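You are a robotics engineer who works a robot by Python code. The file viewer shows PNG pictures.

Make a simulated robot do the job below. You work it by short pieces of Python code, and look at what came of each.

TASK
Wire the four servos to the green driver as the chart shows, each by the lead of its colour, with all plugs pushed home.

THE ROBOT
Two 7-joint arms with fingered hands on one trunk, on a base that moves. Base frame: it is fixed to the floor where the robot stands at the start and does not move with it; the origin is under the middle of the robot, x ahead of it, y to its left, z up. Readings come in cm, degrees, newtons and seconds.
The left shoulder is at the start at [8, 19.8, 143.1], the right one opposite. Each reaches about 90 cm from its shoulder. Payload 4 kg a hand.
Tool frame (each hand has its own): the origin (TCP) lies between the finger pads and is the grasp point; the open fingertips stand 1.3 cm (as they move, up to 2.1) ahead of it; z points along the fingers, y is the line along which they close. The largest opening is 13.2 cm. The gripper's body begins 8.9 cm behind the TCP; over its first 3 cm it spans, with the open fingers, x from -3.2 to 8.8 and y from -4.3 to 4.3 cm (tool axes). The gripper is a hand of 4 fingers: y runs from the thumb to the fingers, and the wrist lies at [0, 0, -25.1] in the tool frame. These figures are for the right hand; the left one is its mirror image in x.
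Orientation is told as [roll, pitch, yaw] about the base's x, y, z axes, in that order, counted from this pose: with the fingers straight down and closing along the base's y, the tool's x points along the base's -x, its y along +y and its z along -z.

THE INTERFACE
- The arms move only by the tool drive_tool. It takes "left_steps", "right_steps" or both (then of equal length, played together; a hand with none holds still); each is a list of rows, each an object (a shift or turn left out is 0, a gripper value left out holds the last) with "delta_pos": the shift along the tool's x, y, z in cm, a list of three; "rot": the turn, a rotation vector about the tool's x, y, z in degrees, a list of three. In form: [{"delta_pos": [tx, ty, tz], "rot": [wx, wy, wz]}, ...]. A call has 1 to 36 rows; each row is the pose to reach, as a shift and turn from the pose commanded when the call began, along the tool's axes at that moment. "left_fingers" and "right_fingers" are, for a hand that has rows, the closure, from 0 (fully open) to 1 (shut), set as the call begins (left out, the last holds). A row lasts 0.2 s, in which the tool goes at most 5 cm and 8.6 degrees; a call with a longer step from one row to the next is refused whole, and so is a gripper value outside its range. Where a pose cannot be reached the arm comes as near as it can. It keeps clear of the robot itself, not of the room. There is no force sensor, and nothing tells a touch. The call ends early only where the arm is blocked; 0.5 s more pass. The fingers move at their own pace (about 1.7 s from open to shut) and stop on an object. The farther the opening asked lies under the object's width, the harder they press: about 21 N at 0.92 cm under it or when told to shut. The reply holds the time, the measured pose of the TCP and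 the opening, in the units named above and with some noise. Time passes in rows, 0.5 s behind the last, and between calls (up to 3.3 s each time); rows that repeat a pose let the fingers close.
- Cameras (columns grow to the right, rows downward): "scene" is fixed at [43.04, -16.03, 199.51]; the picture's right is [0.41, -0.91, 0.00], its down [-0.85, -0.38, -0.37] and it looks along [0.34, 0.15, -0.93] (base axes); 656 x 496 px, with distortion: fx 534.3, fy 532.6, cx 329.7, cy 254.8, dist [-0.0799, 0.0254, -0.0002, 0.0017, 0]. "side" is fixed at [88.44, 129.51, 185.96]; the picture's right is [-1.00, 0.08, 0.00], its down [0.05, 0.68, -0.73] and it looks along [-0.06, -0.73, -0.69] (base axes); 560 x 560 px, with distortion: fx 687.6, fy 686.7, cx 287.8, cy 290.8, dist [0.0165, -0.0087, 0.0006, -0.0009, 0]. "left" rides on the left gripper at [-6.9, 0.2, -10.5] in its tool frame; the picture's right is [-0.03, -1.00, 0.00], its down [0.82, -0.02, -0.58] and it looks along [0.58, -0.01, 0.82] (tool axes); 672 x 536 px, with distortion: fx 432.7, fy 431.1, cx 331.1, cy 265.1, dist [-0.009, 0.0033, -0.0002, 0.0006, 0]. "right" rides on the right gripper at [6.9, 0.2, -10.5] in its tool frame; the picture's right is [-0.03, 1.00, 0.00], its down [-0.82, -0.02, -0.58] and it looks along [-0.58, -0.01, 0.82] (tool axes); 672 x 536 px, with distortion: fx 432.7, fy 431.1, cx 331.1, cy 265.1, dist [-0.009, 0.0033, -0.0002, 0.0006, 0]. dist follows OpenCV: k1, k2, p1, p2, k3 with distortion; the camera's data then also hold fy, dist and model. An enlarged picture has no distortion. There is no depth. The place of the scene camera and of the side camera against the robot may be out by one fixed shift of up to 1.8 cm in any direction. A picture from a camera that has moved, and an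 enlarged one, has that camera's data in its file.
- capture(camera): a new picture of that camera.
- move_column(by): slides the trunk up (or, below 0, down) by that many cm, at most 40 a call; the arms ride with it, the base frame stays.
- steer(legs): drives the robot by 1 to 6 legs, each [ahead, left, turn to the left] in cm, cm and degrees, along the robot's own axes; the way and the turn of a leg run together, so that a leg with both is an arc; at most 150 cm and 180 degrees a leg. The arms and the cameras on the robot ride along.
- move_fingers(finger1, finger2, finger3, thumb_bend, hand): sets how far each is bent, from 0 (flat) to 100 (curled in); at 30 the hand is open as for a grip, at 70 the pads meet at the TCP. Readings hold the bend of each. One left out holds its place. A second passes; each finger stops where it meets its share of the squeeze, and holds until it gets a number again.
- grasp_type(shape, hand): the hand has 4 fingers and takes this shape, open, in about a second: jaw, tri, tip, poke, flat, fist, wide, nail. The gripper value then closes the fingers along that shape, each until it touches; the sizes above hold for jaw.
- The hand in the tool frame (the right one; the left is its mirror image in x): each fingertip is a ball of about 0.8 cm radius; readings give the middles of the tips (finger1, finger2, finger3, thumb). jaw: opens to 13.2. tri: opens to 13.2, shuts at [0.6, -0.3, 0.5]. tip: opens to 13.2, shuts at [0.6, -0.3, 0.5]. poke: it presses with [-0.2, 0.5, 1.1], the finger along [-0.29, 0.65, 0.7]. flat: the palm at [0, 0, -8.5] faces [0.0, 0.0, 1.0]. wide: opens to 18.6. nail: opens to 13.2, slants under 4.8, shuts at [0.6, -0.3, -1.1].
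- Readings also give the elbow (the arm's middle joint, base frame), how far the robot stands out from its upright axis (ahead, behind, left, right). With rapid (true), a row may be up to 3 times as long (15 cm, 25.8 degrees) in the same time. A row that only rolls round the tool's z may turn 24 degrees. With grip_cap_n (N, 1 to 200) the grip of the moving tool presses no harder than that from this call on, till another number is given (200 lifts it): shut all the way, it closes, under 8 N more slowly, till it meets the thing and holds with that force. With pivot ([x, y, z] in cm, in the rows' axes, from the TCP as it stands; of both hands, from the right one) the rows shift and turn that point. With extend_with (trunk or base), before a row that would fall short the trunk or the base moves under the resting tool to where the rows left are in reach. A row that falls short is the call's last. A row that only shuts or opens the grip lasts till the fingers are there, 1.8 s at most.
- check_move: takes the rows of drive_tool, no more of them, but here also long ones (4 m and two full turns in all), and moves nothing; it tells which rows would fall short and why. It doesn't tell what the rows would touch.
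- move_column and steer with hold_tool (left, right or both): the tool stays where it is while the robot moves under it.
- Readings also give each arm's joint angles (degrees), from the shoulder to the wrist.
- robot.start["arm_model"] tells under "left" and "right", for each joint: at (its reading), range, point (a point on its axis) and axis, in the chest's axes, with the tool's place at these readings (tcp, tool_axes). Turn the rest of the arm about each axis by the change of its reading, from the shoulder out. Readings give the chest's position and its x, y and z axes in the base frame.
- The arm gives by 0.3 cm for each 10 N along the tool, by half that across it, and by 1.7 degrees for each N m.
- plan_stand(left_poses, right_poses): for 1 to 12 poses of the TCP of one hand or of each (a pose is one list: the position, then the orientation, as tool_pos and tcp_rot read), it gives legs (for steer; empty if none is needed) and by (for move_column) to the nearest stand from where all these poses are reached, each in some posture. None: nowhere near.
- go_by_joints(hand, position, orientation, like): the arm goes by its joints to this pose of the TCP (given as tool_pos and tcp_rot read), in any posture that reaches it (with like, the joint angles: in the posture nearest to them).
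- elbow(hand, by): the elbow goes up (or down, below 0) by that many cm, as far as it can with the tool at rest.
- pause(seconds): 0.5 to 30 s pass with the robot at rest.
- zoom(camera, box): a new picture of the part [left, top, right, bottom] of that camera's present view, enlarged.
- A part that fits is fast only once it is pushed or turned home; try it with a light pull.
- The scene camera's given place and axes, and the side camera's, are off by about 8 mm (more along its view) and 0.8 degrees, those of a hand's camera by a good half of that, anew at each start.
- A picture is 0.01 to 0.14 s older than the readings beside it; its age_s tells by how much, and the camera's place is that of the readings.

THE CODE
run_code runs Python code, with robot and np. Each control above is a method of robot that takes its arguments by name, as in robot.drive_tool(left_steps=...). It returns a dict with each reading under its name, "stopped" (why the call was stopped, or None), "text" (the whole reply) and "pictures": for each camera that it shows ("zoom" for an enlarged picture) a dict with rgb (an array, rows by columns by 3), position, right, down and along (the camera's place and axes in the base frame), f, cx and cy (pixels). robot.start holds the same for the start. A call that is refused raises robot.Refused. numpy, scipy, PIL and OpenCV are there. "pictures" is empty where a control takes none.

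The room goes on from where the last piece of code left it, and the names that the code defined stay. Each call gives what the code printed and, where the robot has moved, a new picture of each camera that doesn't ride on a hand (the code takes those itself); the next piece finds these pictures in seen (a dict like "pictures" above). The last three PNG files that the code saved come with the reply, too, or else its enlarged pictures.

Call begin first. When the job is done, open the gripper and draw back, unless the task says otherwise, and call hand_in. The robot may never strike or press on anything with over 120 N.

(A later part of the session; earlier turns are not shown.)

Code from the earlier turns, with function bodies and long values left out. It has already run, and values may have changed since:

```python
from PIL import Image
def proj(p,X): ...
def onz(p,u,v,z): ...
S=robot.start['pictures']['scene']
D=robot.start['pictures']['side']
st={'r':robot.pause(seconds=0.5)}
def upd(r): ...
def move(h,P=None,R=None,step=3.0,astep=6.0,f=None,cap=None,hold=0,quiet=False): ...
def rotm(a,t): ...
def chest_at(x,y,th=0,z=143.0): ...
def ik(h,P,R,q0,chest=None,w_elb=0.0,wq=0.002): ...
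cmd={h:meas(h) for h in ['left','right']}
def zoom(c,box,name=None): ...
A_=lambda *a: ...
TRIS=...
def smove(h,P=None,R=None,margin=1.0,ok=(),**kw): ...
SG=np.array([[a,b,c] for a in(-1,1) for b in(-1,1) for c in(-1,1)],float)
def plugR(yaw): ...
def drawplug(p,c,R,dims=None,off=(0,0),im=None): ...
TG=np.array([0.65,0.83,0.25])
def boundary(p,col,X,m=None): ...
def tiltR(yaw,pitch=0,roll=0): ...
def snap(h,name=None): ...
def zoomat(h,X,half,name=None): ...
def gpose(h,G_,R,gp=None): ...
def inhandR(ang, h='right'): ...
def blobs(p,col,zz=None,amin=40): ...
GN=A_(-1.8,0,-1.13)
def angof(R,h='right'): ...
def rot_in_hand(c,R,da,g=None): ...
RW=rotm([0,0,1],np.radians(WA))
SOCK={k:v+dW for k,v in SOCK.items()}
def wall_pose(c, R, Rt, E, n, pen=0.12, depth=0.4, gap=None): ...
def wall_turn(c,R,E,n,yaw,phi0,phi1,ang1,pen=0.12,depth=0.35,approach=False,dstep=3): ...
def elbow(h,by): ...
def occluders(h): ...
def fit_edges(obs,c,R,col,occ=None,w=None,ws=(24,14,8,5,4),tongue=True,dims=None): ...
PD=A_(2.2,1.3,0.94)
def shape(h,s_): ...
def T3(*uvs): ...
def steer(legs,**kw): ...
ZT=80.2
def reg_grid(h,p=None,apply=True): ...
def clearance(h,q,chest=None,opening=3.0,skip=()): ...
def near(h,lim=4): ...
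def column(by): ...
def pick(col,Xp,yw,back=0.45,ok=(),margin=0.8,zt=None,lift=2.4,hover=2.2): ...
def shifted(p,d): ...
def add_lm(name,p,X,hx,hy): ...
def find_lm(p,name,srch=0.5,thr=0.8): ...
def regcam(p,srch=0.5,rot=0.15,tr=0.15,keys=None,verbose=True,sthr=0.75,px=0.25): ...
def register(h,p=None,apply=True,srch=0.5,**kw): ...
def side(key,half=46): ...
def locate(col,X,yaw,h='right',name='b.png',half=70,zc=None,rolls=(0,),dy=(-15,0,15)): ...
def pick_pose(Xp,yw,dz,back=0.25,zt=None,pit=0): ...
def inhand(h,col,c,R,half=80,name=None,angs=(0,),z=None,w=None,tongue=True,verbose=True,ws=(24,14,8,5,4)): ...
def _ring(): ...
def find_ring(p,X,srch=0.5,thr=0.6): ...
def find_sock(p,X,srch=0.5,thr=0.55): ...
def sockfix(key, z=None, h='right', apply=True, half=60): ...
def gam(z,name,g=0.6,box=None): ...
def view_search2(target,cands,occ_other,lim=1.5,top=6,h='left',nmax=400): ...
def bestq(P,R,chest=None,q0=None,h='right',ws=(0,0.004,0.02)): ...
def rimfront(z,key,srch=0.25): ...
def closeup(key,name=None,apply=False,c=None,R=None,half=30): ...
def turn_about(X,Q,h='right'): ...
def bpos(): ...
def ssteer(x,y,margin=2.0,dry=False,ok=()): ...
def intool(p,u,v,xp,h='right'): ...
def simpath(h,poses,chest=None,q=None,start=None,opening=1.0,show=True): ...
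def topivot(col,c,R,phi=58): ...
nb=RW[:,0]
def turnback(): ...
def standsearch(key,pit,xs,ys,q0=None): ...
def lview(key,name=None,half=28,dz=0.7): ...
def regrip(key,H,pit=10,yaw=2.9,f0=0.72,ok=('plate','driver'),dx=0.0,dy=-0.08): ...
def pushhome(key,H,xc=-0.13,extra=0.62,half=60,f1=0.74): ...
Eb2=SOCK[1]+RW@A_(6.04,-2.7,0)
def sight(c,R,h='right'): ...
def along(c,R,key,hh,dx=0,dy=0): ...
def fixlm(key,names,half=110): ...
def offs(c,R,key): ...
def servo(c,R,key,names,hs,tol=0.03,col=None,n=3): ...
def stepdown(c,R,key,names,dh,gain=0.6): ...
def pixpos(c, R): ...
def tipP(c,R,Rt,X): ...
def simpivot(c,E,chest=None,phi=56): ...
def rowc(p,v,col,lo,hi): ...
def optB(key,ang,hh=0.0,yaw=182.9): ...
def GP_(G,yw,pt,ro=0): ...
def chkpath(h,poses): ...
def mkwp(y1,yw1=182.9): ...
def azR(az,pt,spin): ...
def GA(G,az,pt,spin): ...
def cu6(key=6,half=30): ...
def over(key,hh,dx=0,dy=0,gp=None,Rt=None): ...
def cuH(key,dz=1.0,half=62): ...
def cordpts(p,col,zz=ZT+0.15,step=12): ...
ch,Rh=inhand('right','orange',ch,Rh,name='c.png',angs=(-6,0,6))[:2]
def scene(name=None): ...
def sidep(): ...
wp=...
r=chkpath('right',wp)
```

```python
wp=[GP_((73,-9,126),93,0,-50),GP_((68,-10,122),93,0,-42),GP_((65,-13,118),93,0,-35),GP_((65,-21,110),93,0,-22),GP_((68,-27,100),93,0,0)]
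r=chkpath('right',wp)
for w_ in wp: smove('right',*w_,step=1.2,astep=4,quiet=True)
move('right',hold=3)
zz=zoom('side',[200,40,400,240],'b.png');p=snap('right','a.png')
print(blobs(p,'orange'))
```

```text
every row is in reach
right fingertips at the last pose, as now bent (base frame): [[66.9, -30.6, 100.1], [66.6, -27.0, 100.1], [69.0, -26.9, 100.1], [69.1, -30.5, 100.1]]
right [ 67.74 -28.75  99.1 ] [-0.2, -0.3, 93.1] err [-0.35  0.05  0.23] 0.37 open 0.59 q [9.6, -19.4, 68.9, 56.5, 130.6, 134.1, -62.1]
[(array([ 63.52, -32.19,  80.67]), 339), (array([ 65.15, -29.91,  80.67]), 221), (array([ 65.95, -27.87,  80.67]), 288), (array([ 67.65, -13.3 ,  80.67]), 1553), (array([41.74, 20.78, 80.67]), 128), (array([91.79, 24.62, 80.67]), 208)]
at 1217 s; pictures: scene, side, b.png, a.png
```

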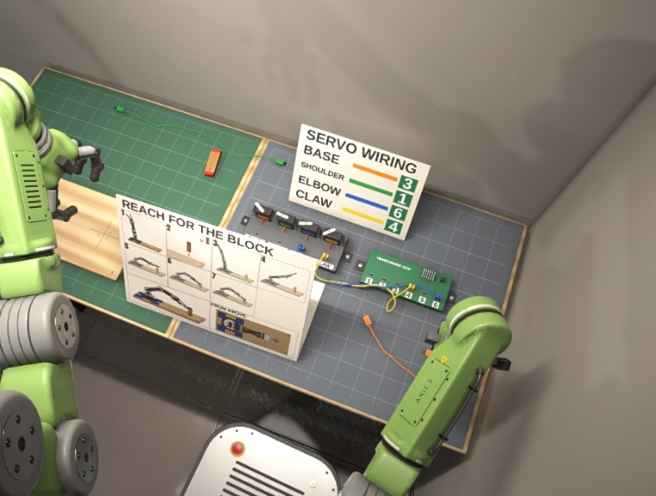

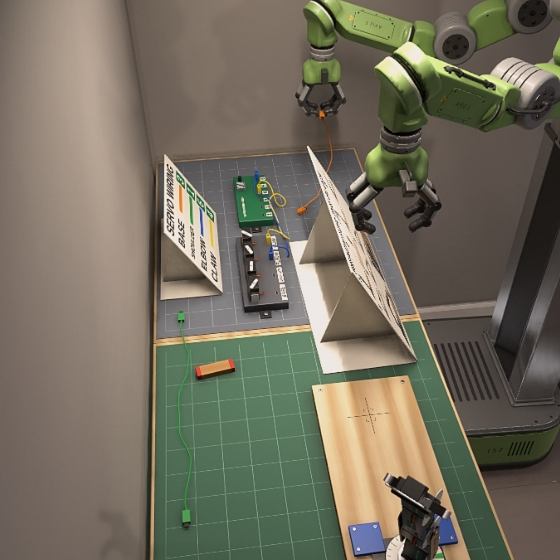

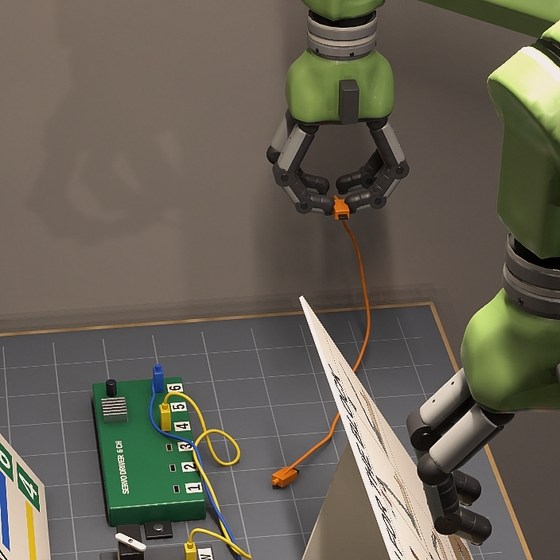

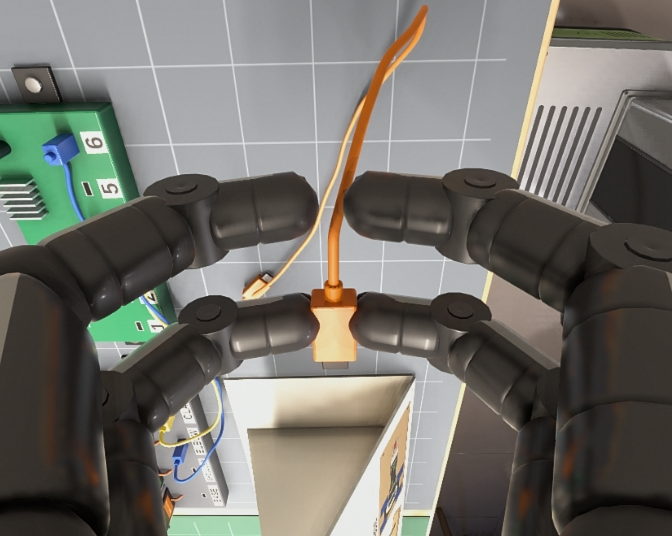

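```python
for w_ in [GP_((70,-26,92),120,0),GP_((69,-21,86),150,0)]:
    smove('right',*w_,step=1.2,astep=4,quiet=True)
move('right',hold=3)
p=snap('right','a.png');reg_grid('right',p)
zz=zoom('scene',[330,280,490,440],'b.png')
ch,Rh=inhand('right','orange',ch,Rh,name='c.png',angs=(-6,0,6))[:2]
```

```text
right [ 70.45 -21.86  85.05] [-0.2, 0.1, 150.1] err [-0.11  0.04  0.18] 0.25 open 0.59 q [-0.4, -6.3, 46.9, 44.9, 148.1, 102.9, -91.4]
grid [0.23 0.04 0.06] 7
score 0.97 rel grip [ 0.59  0.01 -0.39] centre [-2.41  0.04 -0.74] ang -1.1 side -0.1 twist 0.0 tip [-4.16  0.04 -0.78]
at 1222 s; pictures: scene, side, a.png, b.png, c.png
```

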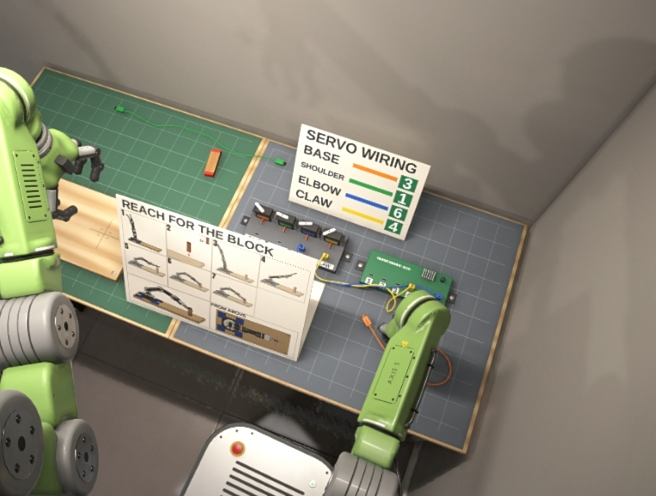

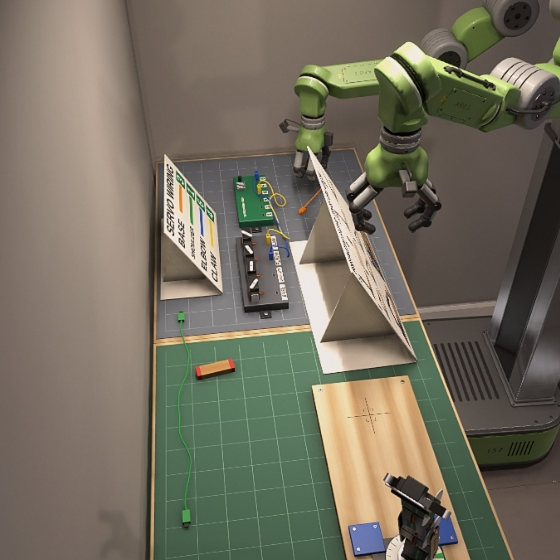

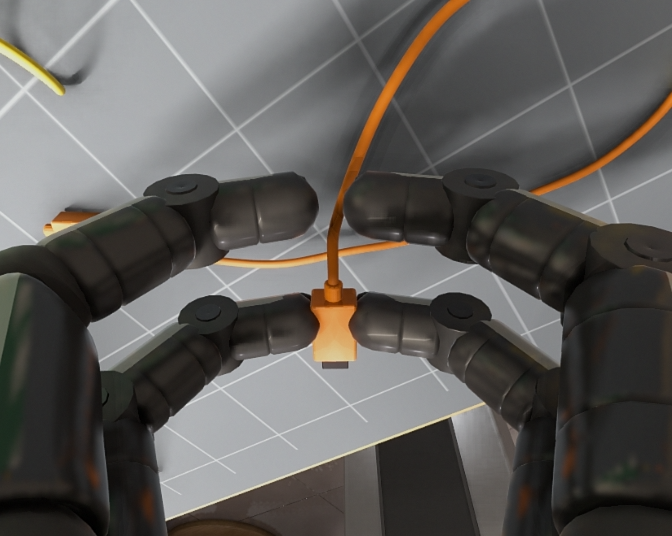

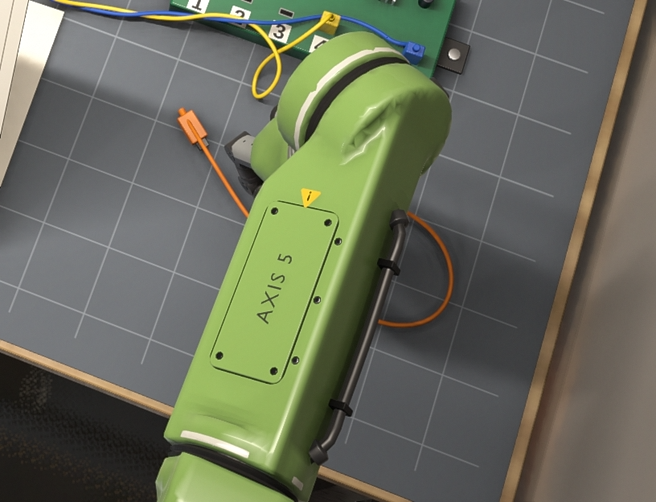

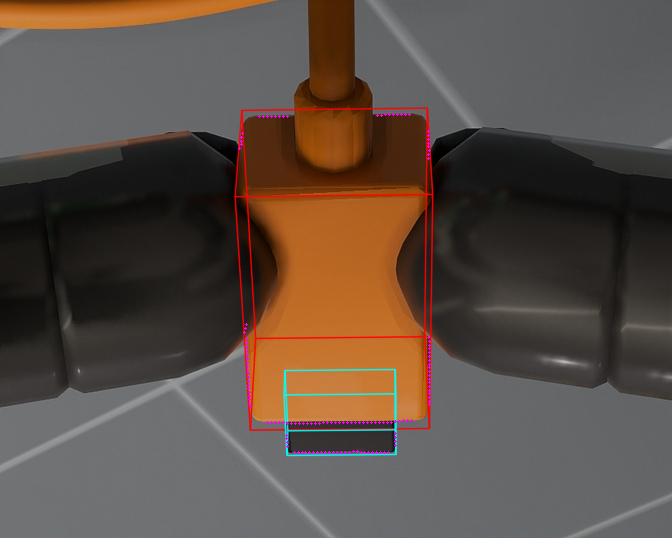

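```python
smove('right',*GP_((68,-20,93),140,0),step=1.5,quiet=True)
r=ssteer(30,-1.5)
smove('right',*GP_((80,-17,94),130,8),step=1.5,quiet=True,hold=1)
p=snap('right','c.png');print(register('right',p,srch=0.9,tr=0.5,rot=0.3))
ch,Rh=topivot('orange',ch,Rh,56)
```

```text
{}
base [30.08, -1.96, -0.0] L [75.15, 42.12, 116.77] R [78.72, -20.5, 91.79] [-0.2, 0.2, 139.7] chest [30.22, -1.75, 143.26]
reg ['L4', 'txt2'] shift [ 0.22 -0.02  0.27  0.01 -0.02  0.07] res 0.1
[ 0.22 -0.02  0.27  0.01 -0.02  0.07]
right [ 89.22 -10.91  89.76] [0.0, 55.8, -177.1] err [-0.22 -0.01 -0.1 ] 0.2 open 0.59 q [-17.6, -20.1, 35.7, 65.3, 145.7, 32.7, -66.8]
[[1.79, 1.69, -0.75], [-1.8, 1.26, -1.16], [-1.82, -1.19, -1.08], [1.74, -2.64, -0.41]]
reg [1, 2, 3, 'L1', 'L2'] shift [-0.05 -0.01 -0.11 -0.    0.    0.03] res 1.1
[-0.05 -0.01 -0.11 -0.    0.    0.03]
score 0.97 rel grip [ 0.54  0.   -0.38] centre [-2.36  0.04 -0.75] ang -0.9 side 0.1 twist -0.6 tip [-4.11  0.05 -0.78]
at 1235 s; pictures: scene, side, c.png, a.png, b.png
```

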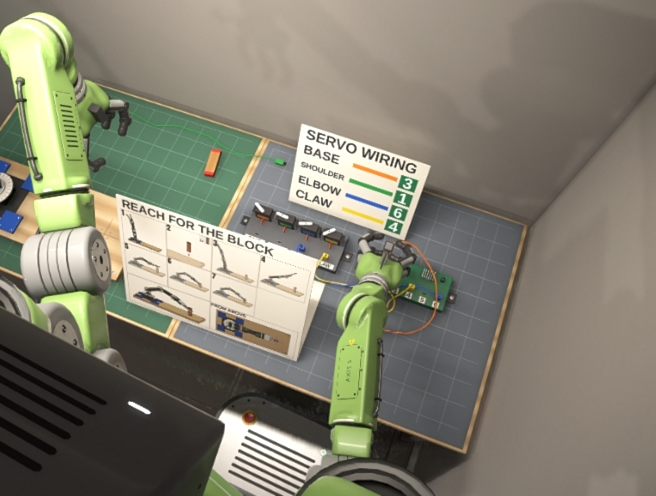

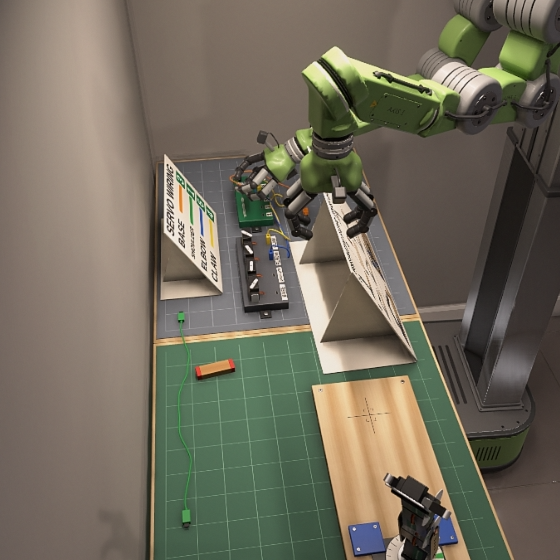

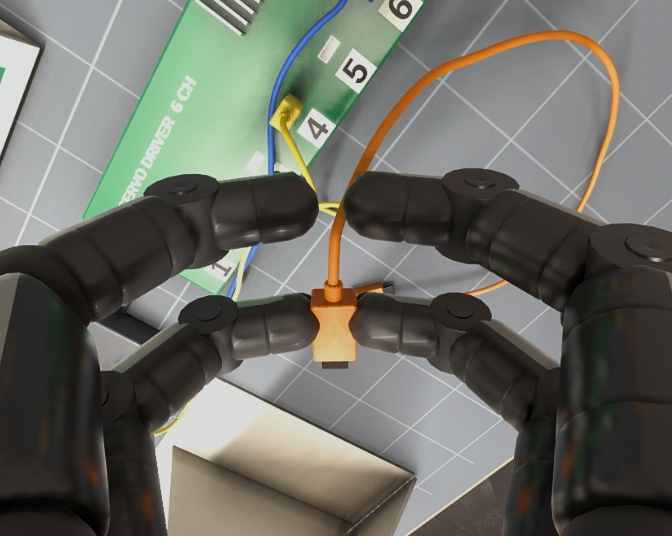

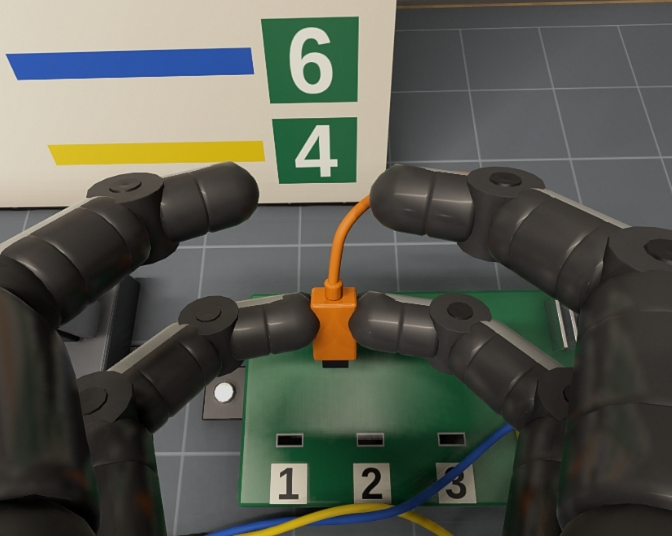

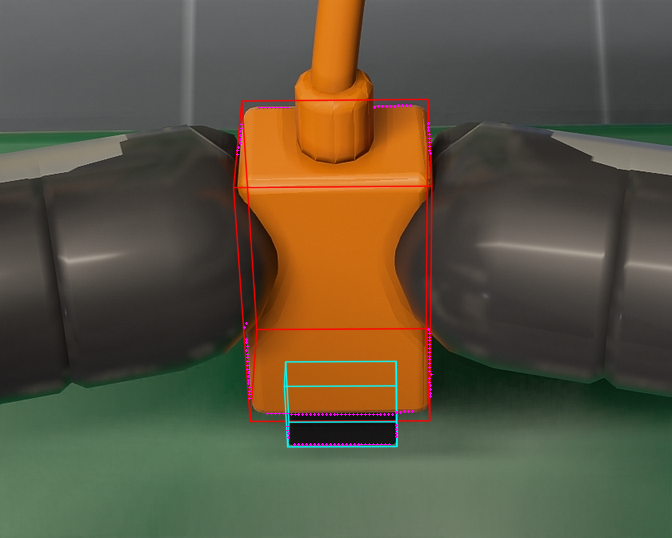

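```python
upd(robot.move_fingers(finger1=40,hand='right'));print(st['r']['right_fingertips'])
upd(robot.move_fingers(finger1=39,hand='right'));print(st['r']['right_fingertips'])
snap('right','c.png')
ch,Rh=inhand('right','orange',ch,Rh,angs=(0,))[:2]
c2,R2=wall_turn(ch,inhandR(180-angof(Rh)),Eb2,nb,182.9,56,52,32,depth=0.55,approach=True)
snap('right','a.png')
ch,Rh=inhand('right','orange',c2,R2,name='b.png',angs=(-12,-6,0,6))[:2]
print(near('right',3))
```

```text
[[1.78, 2.57, -0.41], [-1.8, 1.26, -1.16], [-1.82, -1.19, -1.08], [1.87, -2.85, -0.4]]
[[1.76, 3.39, -0.21], [-1.81, 1.24, -0.99], [-1.8, -1.21, -0.92], [1.87, -2.85, -0.4]]
score 0.98 rel grip [ 0.55  0.02 -0.25] centre [-2.36  0.04 -0.72] ang -1.5 side -0.2 twist -0.7 tip [-4.11  0.04 -0.77]
right [ 91.84 -11.53  84.87] err [-0.2   0.02 -0.03]
score 0.99 rel grip [ 0.32  0.04 -0.23] centre [-1.92  0.06 -0.58] ang 37.9 side -0.1 twist 0.3 tip [-3.3   0.05  0.49]
{'driver': (1.0, 'finger'), 'sink': (1.7, 'finger')}
at 1243 s; pictures: scene, side, c.png, a.png, b.png
```

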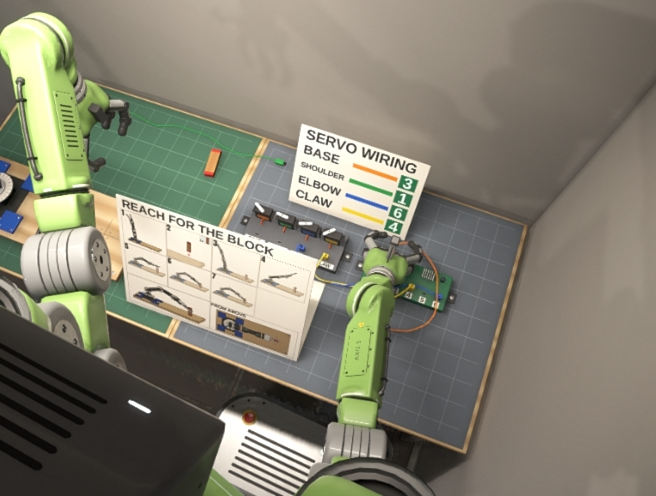

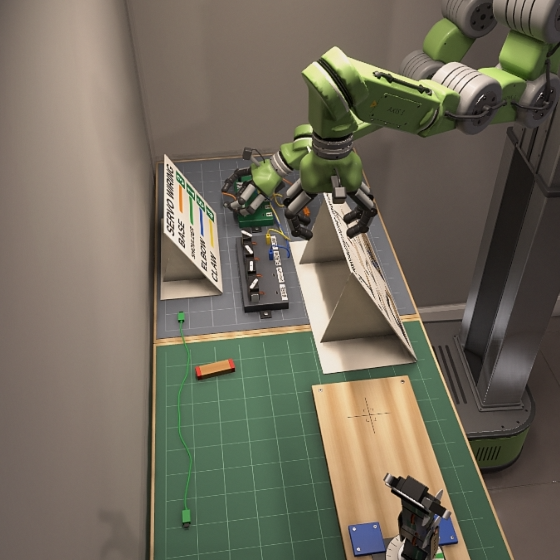

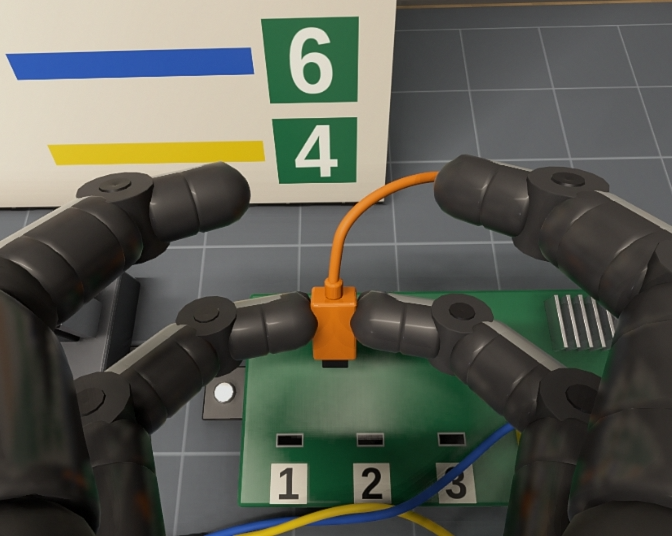

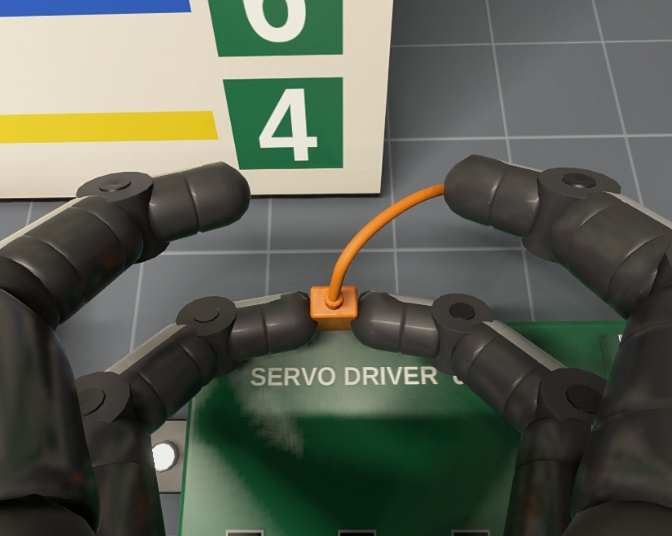

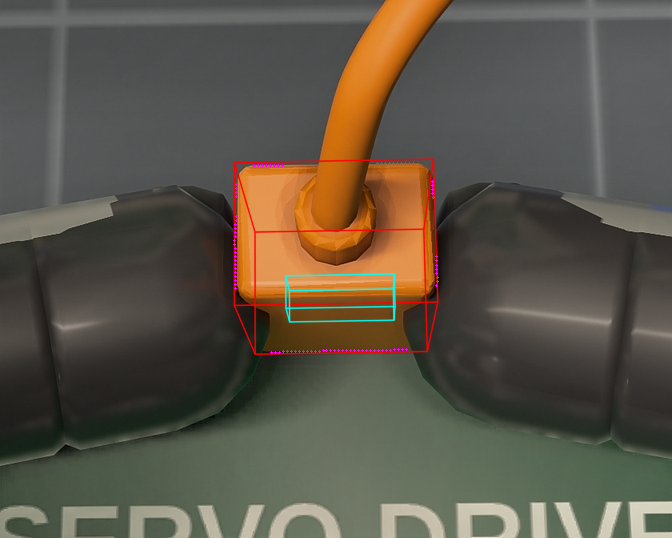

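```python
c3,R3=rot_in_hand(c2,R2,37.9-32);print(c3,ch)
c3=(c3+ch)/2
c4,R4=wall_turn(c3,R3,Eb2,nb,182.9,52,38,56,depth=0.48,pen=0.08)
snap('right','a.png')
ch,Rh=inhand('right','orange',c4,R4,name='b.png',angs=(-12,-6,0,6))[:2]
print(near('right',3),st['r']['right_fingertips'])
```

```text
[-1.98  0.04 -0.46] [-1.92  0.06 -0.58]
right [ 91.55 -11.48  84.44] err [-0.31  0.07  0.1 ]
score 0.91 rel grip [ 0.18  0.04 -0.4 ] centre [-1.57  0.06 -0.58] ang 56.0 side -0.6 twist -0.0 tip [-2.55  0.04  0.87]
{'driver': (1.0, 'finger'), 'sink': (1.7, 'finger')} [[1.73, 3.61, -0.23], [-1.81, 1.24, -0.99], [-1.8, -1.21, -0.92], [1.87, -2.85, -0.4]]
at 1249 s; pictures: scene, side, a.png, b.png
```

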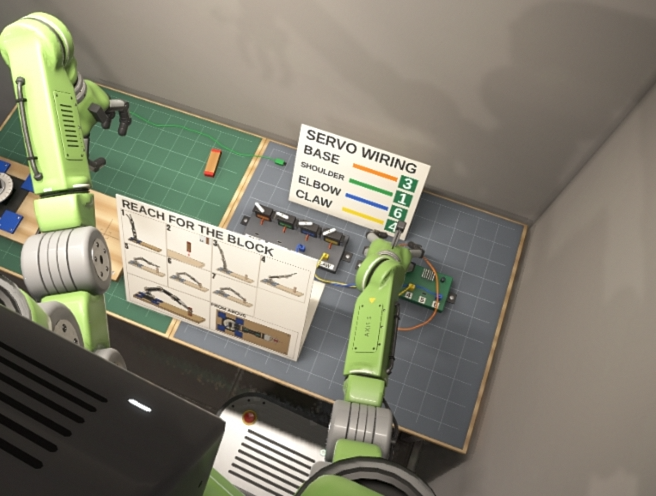

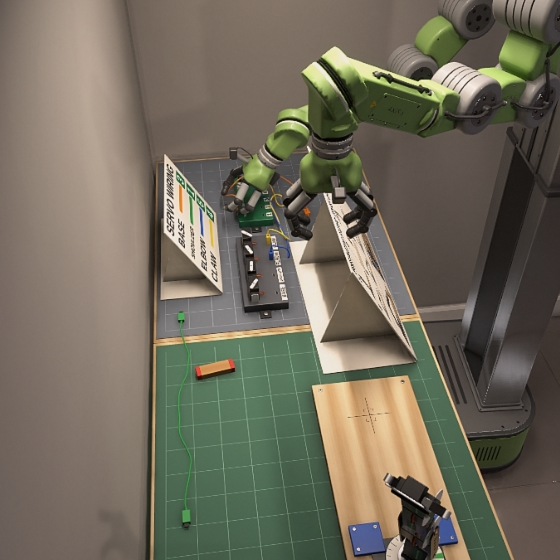

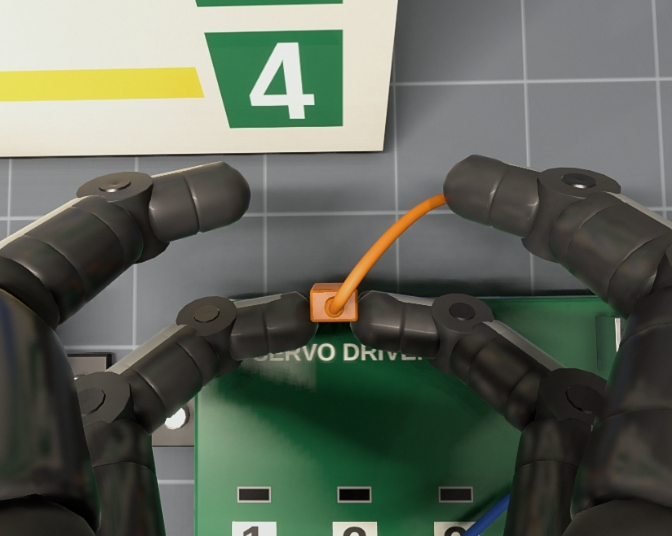

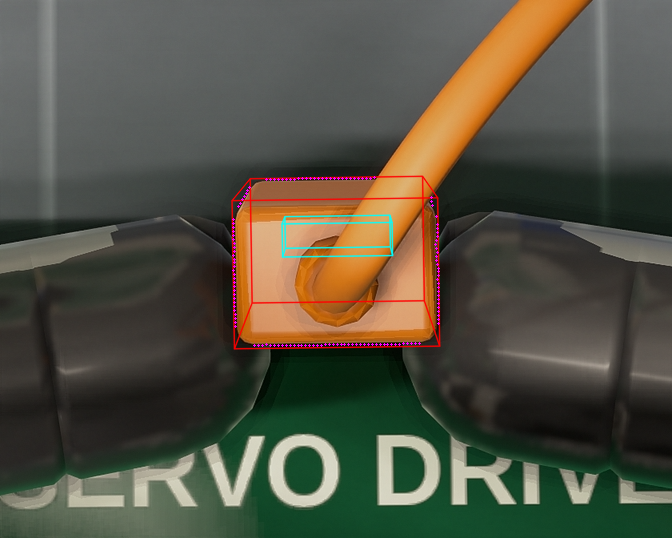

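```python
def standsearch2(key,pit,xs,ys,cz=143.2):
    Rt=tiltR(2.9,pit);out=[];q0=np.array([-24,30,22,17,154,95,82.])
    for bx in xs:
        for by in ys:
            chs=chest_at(bx+0.3,by,0,cz);q,e=ik('right',gpose('right',SOCK[key]+[0,0,1.2],Rt,GN),Rt,q0,chs,wq=0.002)
            if e>0.02: continue
            c=clearance('right',q,chs,1.3);out.append((c['card'][0],bx,by,q.round(0),c['card'][1],{k:round(v[0],1) for k,v in c.items() if v[0]<4 and k not in('card','plate','table')}))
    out.sort(key=lambda o:-o[0])
    for o in out[:5]: print('  %.1f'%o[0],*o[1:])
for pit in (12,22,28,34):
    print(pit);standsearch2('BASE',pit,range(30,50,3),range(2,30,4))
print(TRIS.keys())
```

```text
12
  3.2 39 2 [-44.  50.  -2.  17. 162.  88. 102.] fore {'servos': 2.0}
  2.6 36 6 [-39.  45.   5.  16. 161.  90.  97.] fore {'servos': 2.0}
  2.4 33 10 [-33.  46.   4.  16. 159.  91.  91.] fore {'servos': 2.0}
  2.0 42 2 [-46.  31.  19.  19. 160.  95. 103.] fore {'servos': 2.0}
  1.5 30 18 [-24.  36.  17.  15. 156.  95.  81.] fore {'servos': 2.0}
22
  3.8 42 6 [-40.  37.  14.  14. 162. 101.  92.] fore {'servos': 1.2}
  3.7 36 14 [-29.  41.  10.  13. 158. 102.  82.] fore {'servos': 1.2}
  3.6 45 2 [-45.  42.   3.  23. 163. 102.  97.] fore {'servos': 1.2}
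  3.5 39 10 [-35.  37.  15.  13. 160. 102.  87.] fore {'servos': 1.2}
  3.2 33 22 [-20.  37.  17.  10. 154. 103.  73.] fore {'servos': 1.2}
28
  4.6 39 14 [-29.  42.   9.  11. 158. 106.  80.] fore {'servos': 0.7}
  4.5 42 10 [-35.  38.  14.  12. 161. 106.  85.] fore {'servos': 0.7}
  4.3 45 6 [-41.  38.  11.  15. 163. 106.  90.] fore {'servos': 0.7}
  4.2 36 22 [-20.  38.  17.   7. 153. 108.  71.] fore {'servos': 0.7}
  4.0 36 26 [-16.  30.  28.   4. 151. 109.  66.] fore {'servos': 0.7}
34
  5.4 45 10 [-36.  40.  11.  11. 162. 110.  83.] fore {'servos': 0.2}
  5.3 42 14 [-30.  43.   6.  11. 159. 111.  77.] fore {'servos': 0.2}
  5.2 39 22 [-20.  39.  15.   5. 153. 112.  68.] fore {'servos': 0.2}
  4.8 42 18 [-26.  31.  26.   4. 156. 113.  73.] fore {'servos': 0.2}
  4.6 39 26 [-16.  31.  27.   3. 149. 115.  64.] fore {'servos': 0.2}
dict_keys(['card', 'chart'])
at 1249 s; pictures: none, as the robot has not moved
```

```python
R4=inhandR(180-angof(Rh));c4=ch.copy()
Pn=wall_pose(c4,R4,tiltR(182.9,38),Eb2,nb,0.0,0.2);print(Pn-cmd['right'][0])
move('right',Pn,tiltR(182.9,38),step=0.2,hold=1,quiet=True)
c5,R5=wall_turn(c4,R4,Eb2,nb,182.9,38,27,67,depth=0.2,pen=0.0)
snap('right','a.png')
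ch,Rh=inhand('right','orange',c5,R5,name='b.png',angs=(-12,-6,0,6))[:2]
print(near('right',3),st['r']['right_fingertips'])
```

```text
[-0.04  0.01  0.11]
right [ 91.63 -11.47  84.13] err [-0.2   0.07  0.09]
score 0.45 rel grip [-0.41  0.05 -0.83] centre [-0.98  0.02 -1.4 ] ang 90.4 side 0.5 twist -0.4 tip [-0.97  0.03  0.35]
{'driver': (1.1, 'finger'), 'sink': (1.8, 'finger')} [[1.84, 3.74, -0.15], [-1.82, 1.15, -1.04], [-1.8, -1.21, -0.92], [1.87, -2.85, -0.4]]
at 1251 s; pictures: scene, side, a.png, b.png
```

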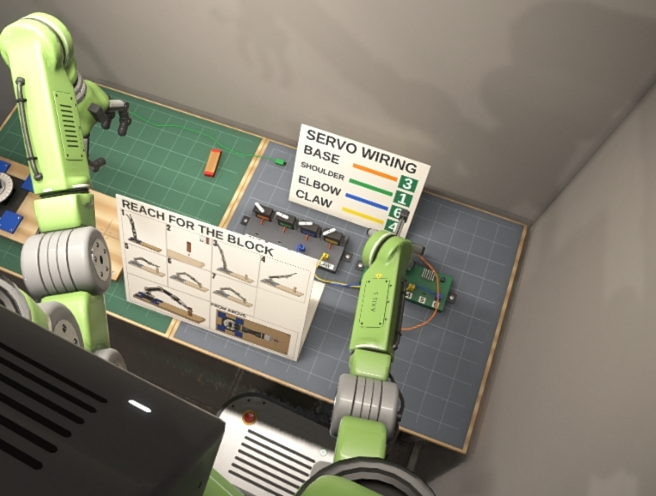

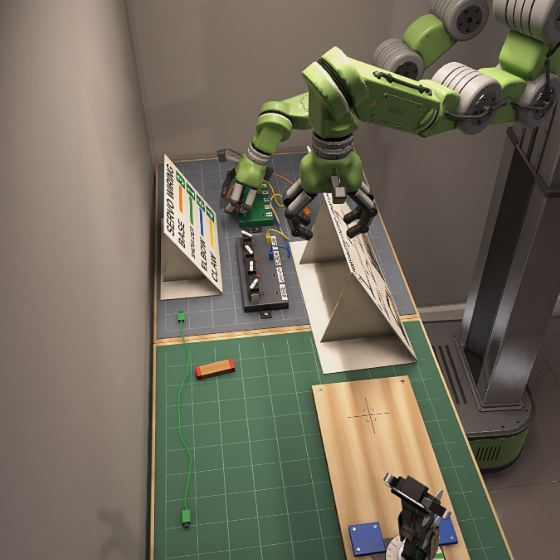

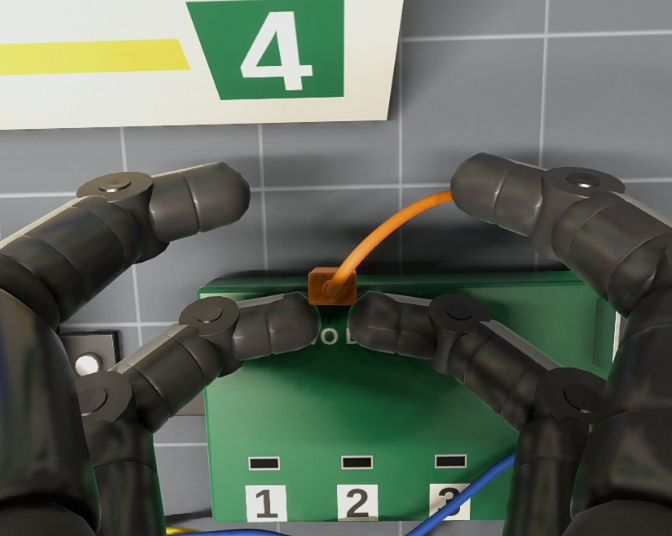

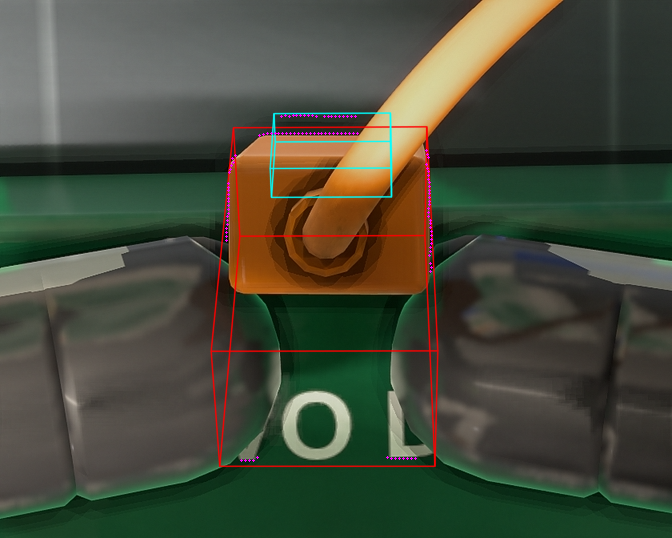

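```python
P_=cmd['right'][0].copy()
move('right',P_+RW@A_(0.45,0,0.1),step=0.2,quiet=True)
move('right',P_+RW@A_(0.45,0,2.2),step=0.6,hold=1,quiet=True)
z=zoomat('right',cmd['right'][0]+cmd['right'][1]@GN,80);gam(z,'b.png',0.7)
smove('right',*GP_((83,-11.5,87),175,20),step=1.2,astep=3,quiet=True)
smove('right',*GP_((76,-17,87),170,5),step=1.2,astep=3,quiet=True)
smove('right',*GP_((70,-22,85),170,0),step=1.2,astep=3,quiet=True,hold=1)
p=snap('right','a.png')
zz=zoom('scene',[330,250,490,410],'c.png')
```

```text
at 1259 s; pictures: scene, side, b.png, a.png, c.png
```

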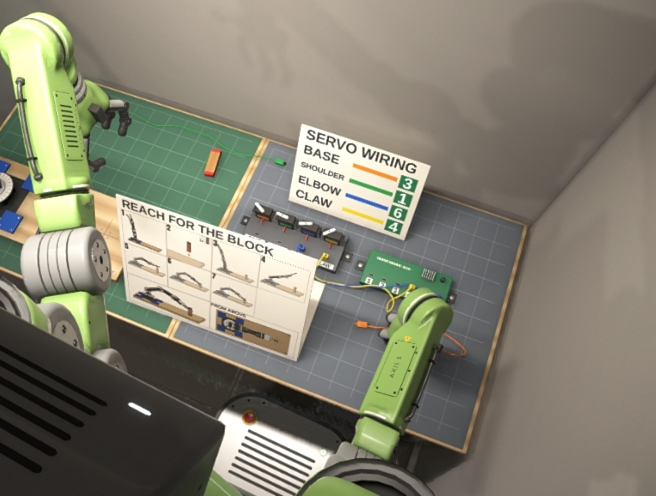

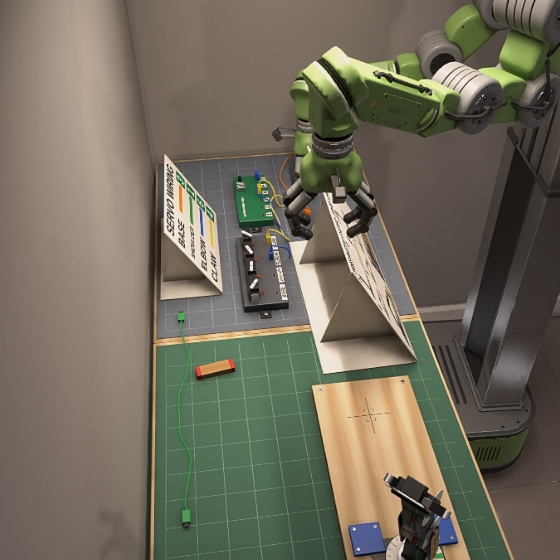

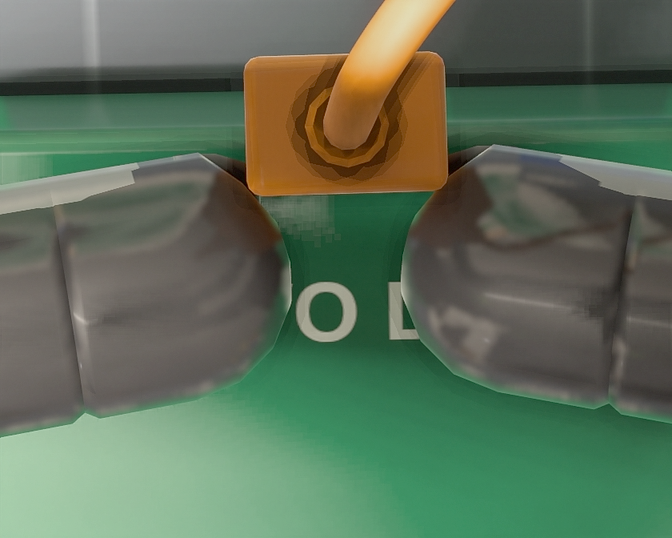

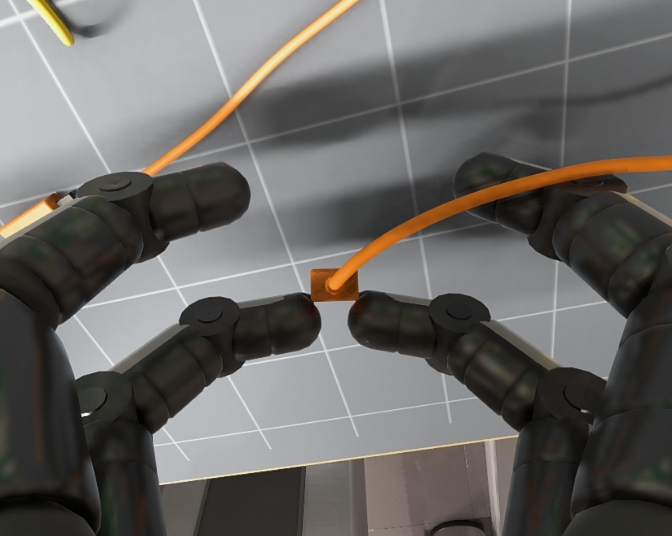

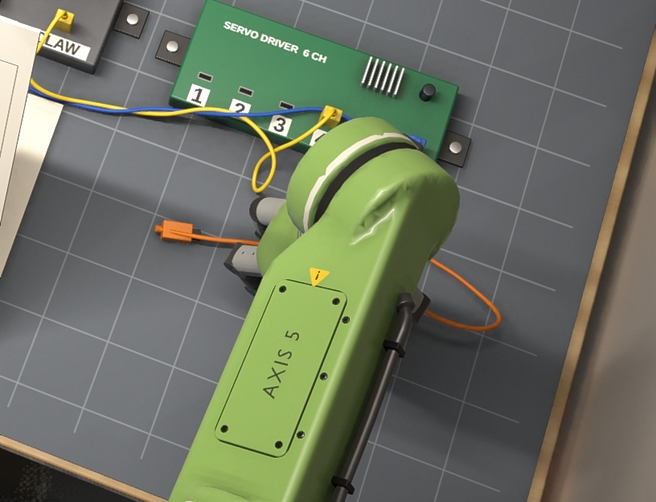

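```python
reg_grid('right',p)
move('right',*GP_((70,-22,82.45),170,0),step=0.6,hold=1,quiet=True)
hd=plugR(170)[:,0]
move('right',*GP_(A_(70,-22,81.9)-0.55*hd,170,0),step=0.2,hold=1,quiet=True)
z=zoomat('right',cmd['right'][0]+cmd['right'][1]@GN,90);gam(z,'b.png',0.7)
print(st['r']['right_bend'],st['r']['right_fingertips'])
upd(robot.move_fingers(finger2=50,finger3=50,hand='right'));print(st['r']['right_bend'],st['r']['right_fingertips'])
z=zoomat('right',cmd['right'][0]+cmd['right'][1]@GN,90);gam(z,'c.png',0.7)
p=snap('right','a.png')
```

```text
grid [ 0.04  0.02 -0.05] 7
[52.0, 73.0, 73.0, 43.0] [[1.79, 3.87, -0.14], [-1.79, 1.19, -1.04], [-1.82, -1.22, -1.11], [1.82, -2.88, -0.38]]
[52.0, 66.0, 66.0, 42.0] [[1.79, 3.87, -0.14], [-1.8, 1.99, -0.61], [-1.79, -2.11, -0.57], [1.82, -2.88, -0.38]]
at 1263 s; pictures: scene, side, b.png, c.png, a.png
```

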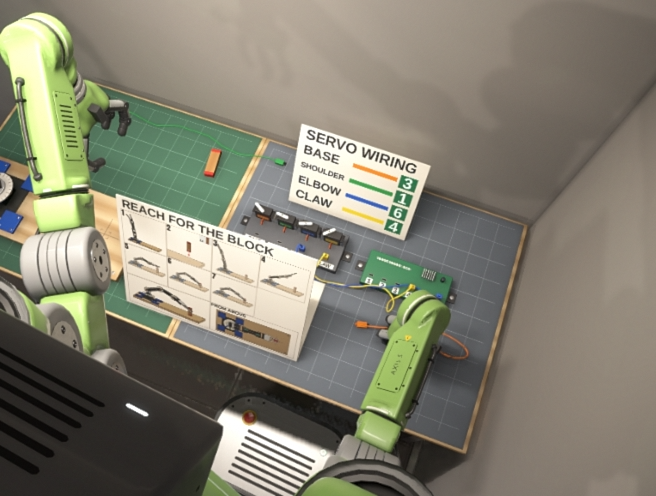

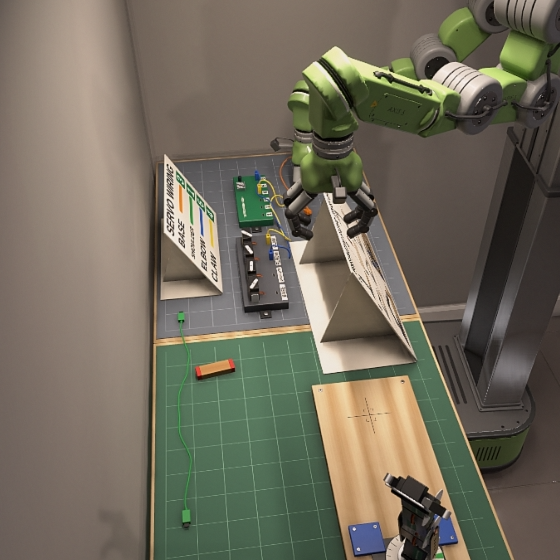

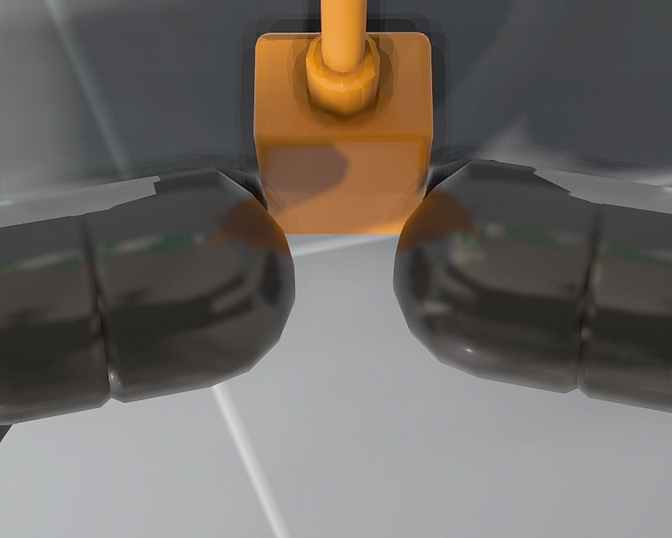

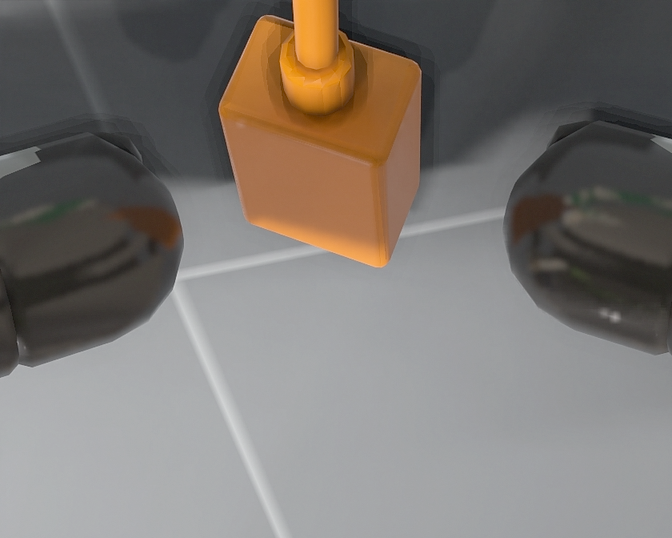

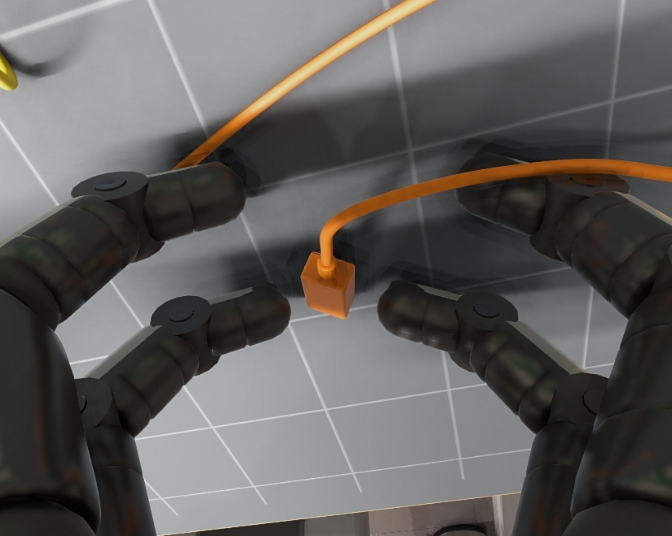

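```python
def fitfree(col,X,yw,pits=(15,28),rolls=(-20,0,20),half=70,name='a.png',zt=ZT,dyaw=(0,)):
    z=zoomat('right',X,half);occ=occluders('right');best=None
    try: B,cen=boundary(z,col,X);uv=cen
    except Exception as e: uv=proj(z,X)
    for pt in pits:
      for ro in rolls:
       for dy_ in dyaw:
        Rp=plugR(yw+dy_)@rotm([0,1,0],np.radians(pt))@rotm([1,0,0],np.radians(ro))
        pts=np.r_[(SG*(PD/2-0.03))@Rp.T,(A_(PD[0]/2+TG[0]/2,0,0)+SG*TG/2)@Rp.T];hz=-pts[:,2].min()
        Xc=onz(z,*uv,zt+hz)
        r_=fit_edges([z],Xc,Rp,col,occ,w=(1,1,8,.05,.05,.05),ws=(40,28,16,8,5,4),tongue=pt<20)
        if best is None or r_[2]>best[2]: best=r_
    c,R,sc,data=best;pts=c+np.r_[(SG*(PD/2-0.03))@R.T,(A_(PD[0]/2+TG[0]/2,0,0)+SG*TG/2)@R.T]
    c=onz(z,*proj(z,c),c[2]+zt-pts[:,2].min())
    print('sc %.2f'%sc,c,'yaw %.1f pitch %.1f roll %.1f'%(np.degrees(np.arctan2(R[1,0],R[0,0])),-np.degrees(np.arcsin(R[2,0])),np.degrees(np.arctan2(R[2,1],R[2,2]))),'low %.2f'%(pts[:,2].min()-zt))
    Image.fromarray(drawplug(z,c,R)).save(name);return c,R
Xg=onz(p,328,285,ZT+1.1)
cp,Rp=fitfree('orange',Xg,170,pits=(22,32),rolls=(-22,22))
t,Rt=cmd['right'];print('in tool',Rt.T@(cp-0.42*Rp[:,0]-t),(Rt.T@Rp).round(2))
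```

```text
sc 0.94 [ 71.22 -22.14  81.27] yaw 171.2 pitch 27.9 roll 22.2 low -0.19
in tool [-0.75 -0.08 -0.69] [[-0.88 -0.16 -0.44]
 [ 0.02  0.93 -0.37]
 [ 0.47 -0.33 -0.82]]
at 1263 s; pictures: a.png
```

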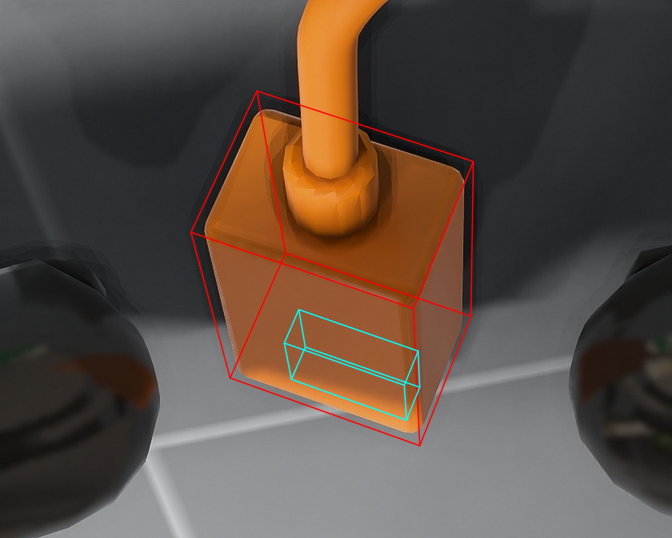

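```python
t,Rt=cmd['right']
move('right',t+Rt@A_(0.5,0,-0.12),step=0.2,quiet=True)
move('right',t+Rt@A_(1.0,-0.05,-0.05),step=0.2,hold=1,quiet=True)
cp,Rp=fitfree('orange',cp,171,pits=(28,),rolls=(22,10),name='c.png')
t,Rt=cmd['right'];gt=Rt.T@(cp-0.42*Rp[:,0]-t);print('in tool',gt)
snap('right','b.png');
```

```text
sc 0.98 [ 72.   -22.56  80.79] yaw 167.4 pitch 7.9 roll 0.2 low -0.41
in tool [-0.86  0.27 -0.02]
at 1265 s; pictures: scene, side, c.png, b.png
```

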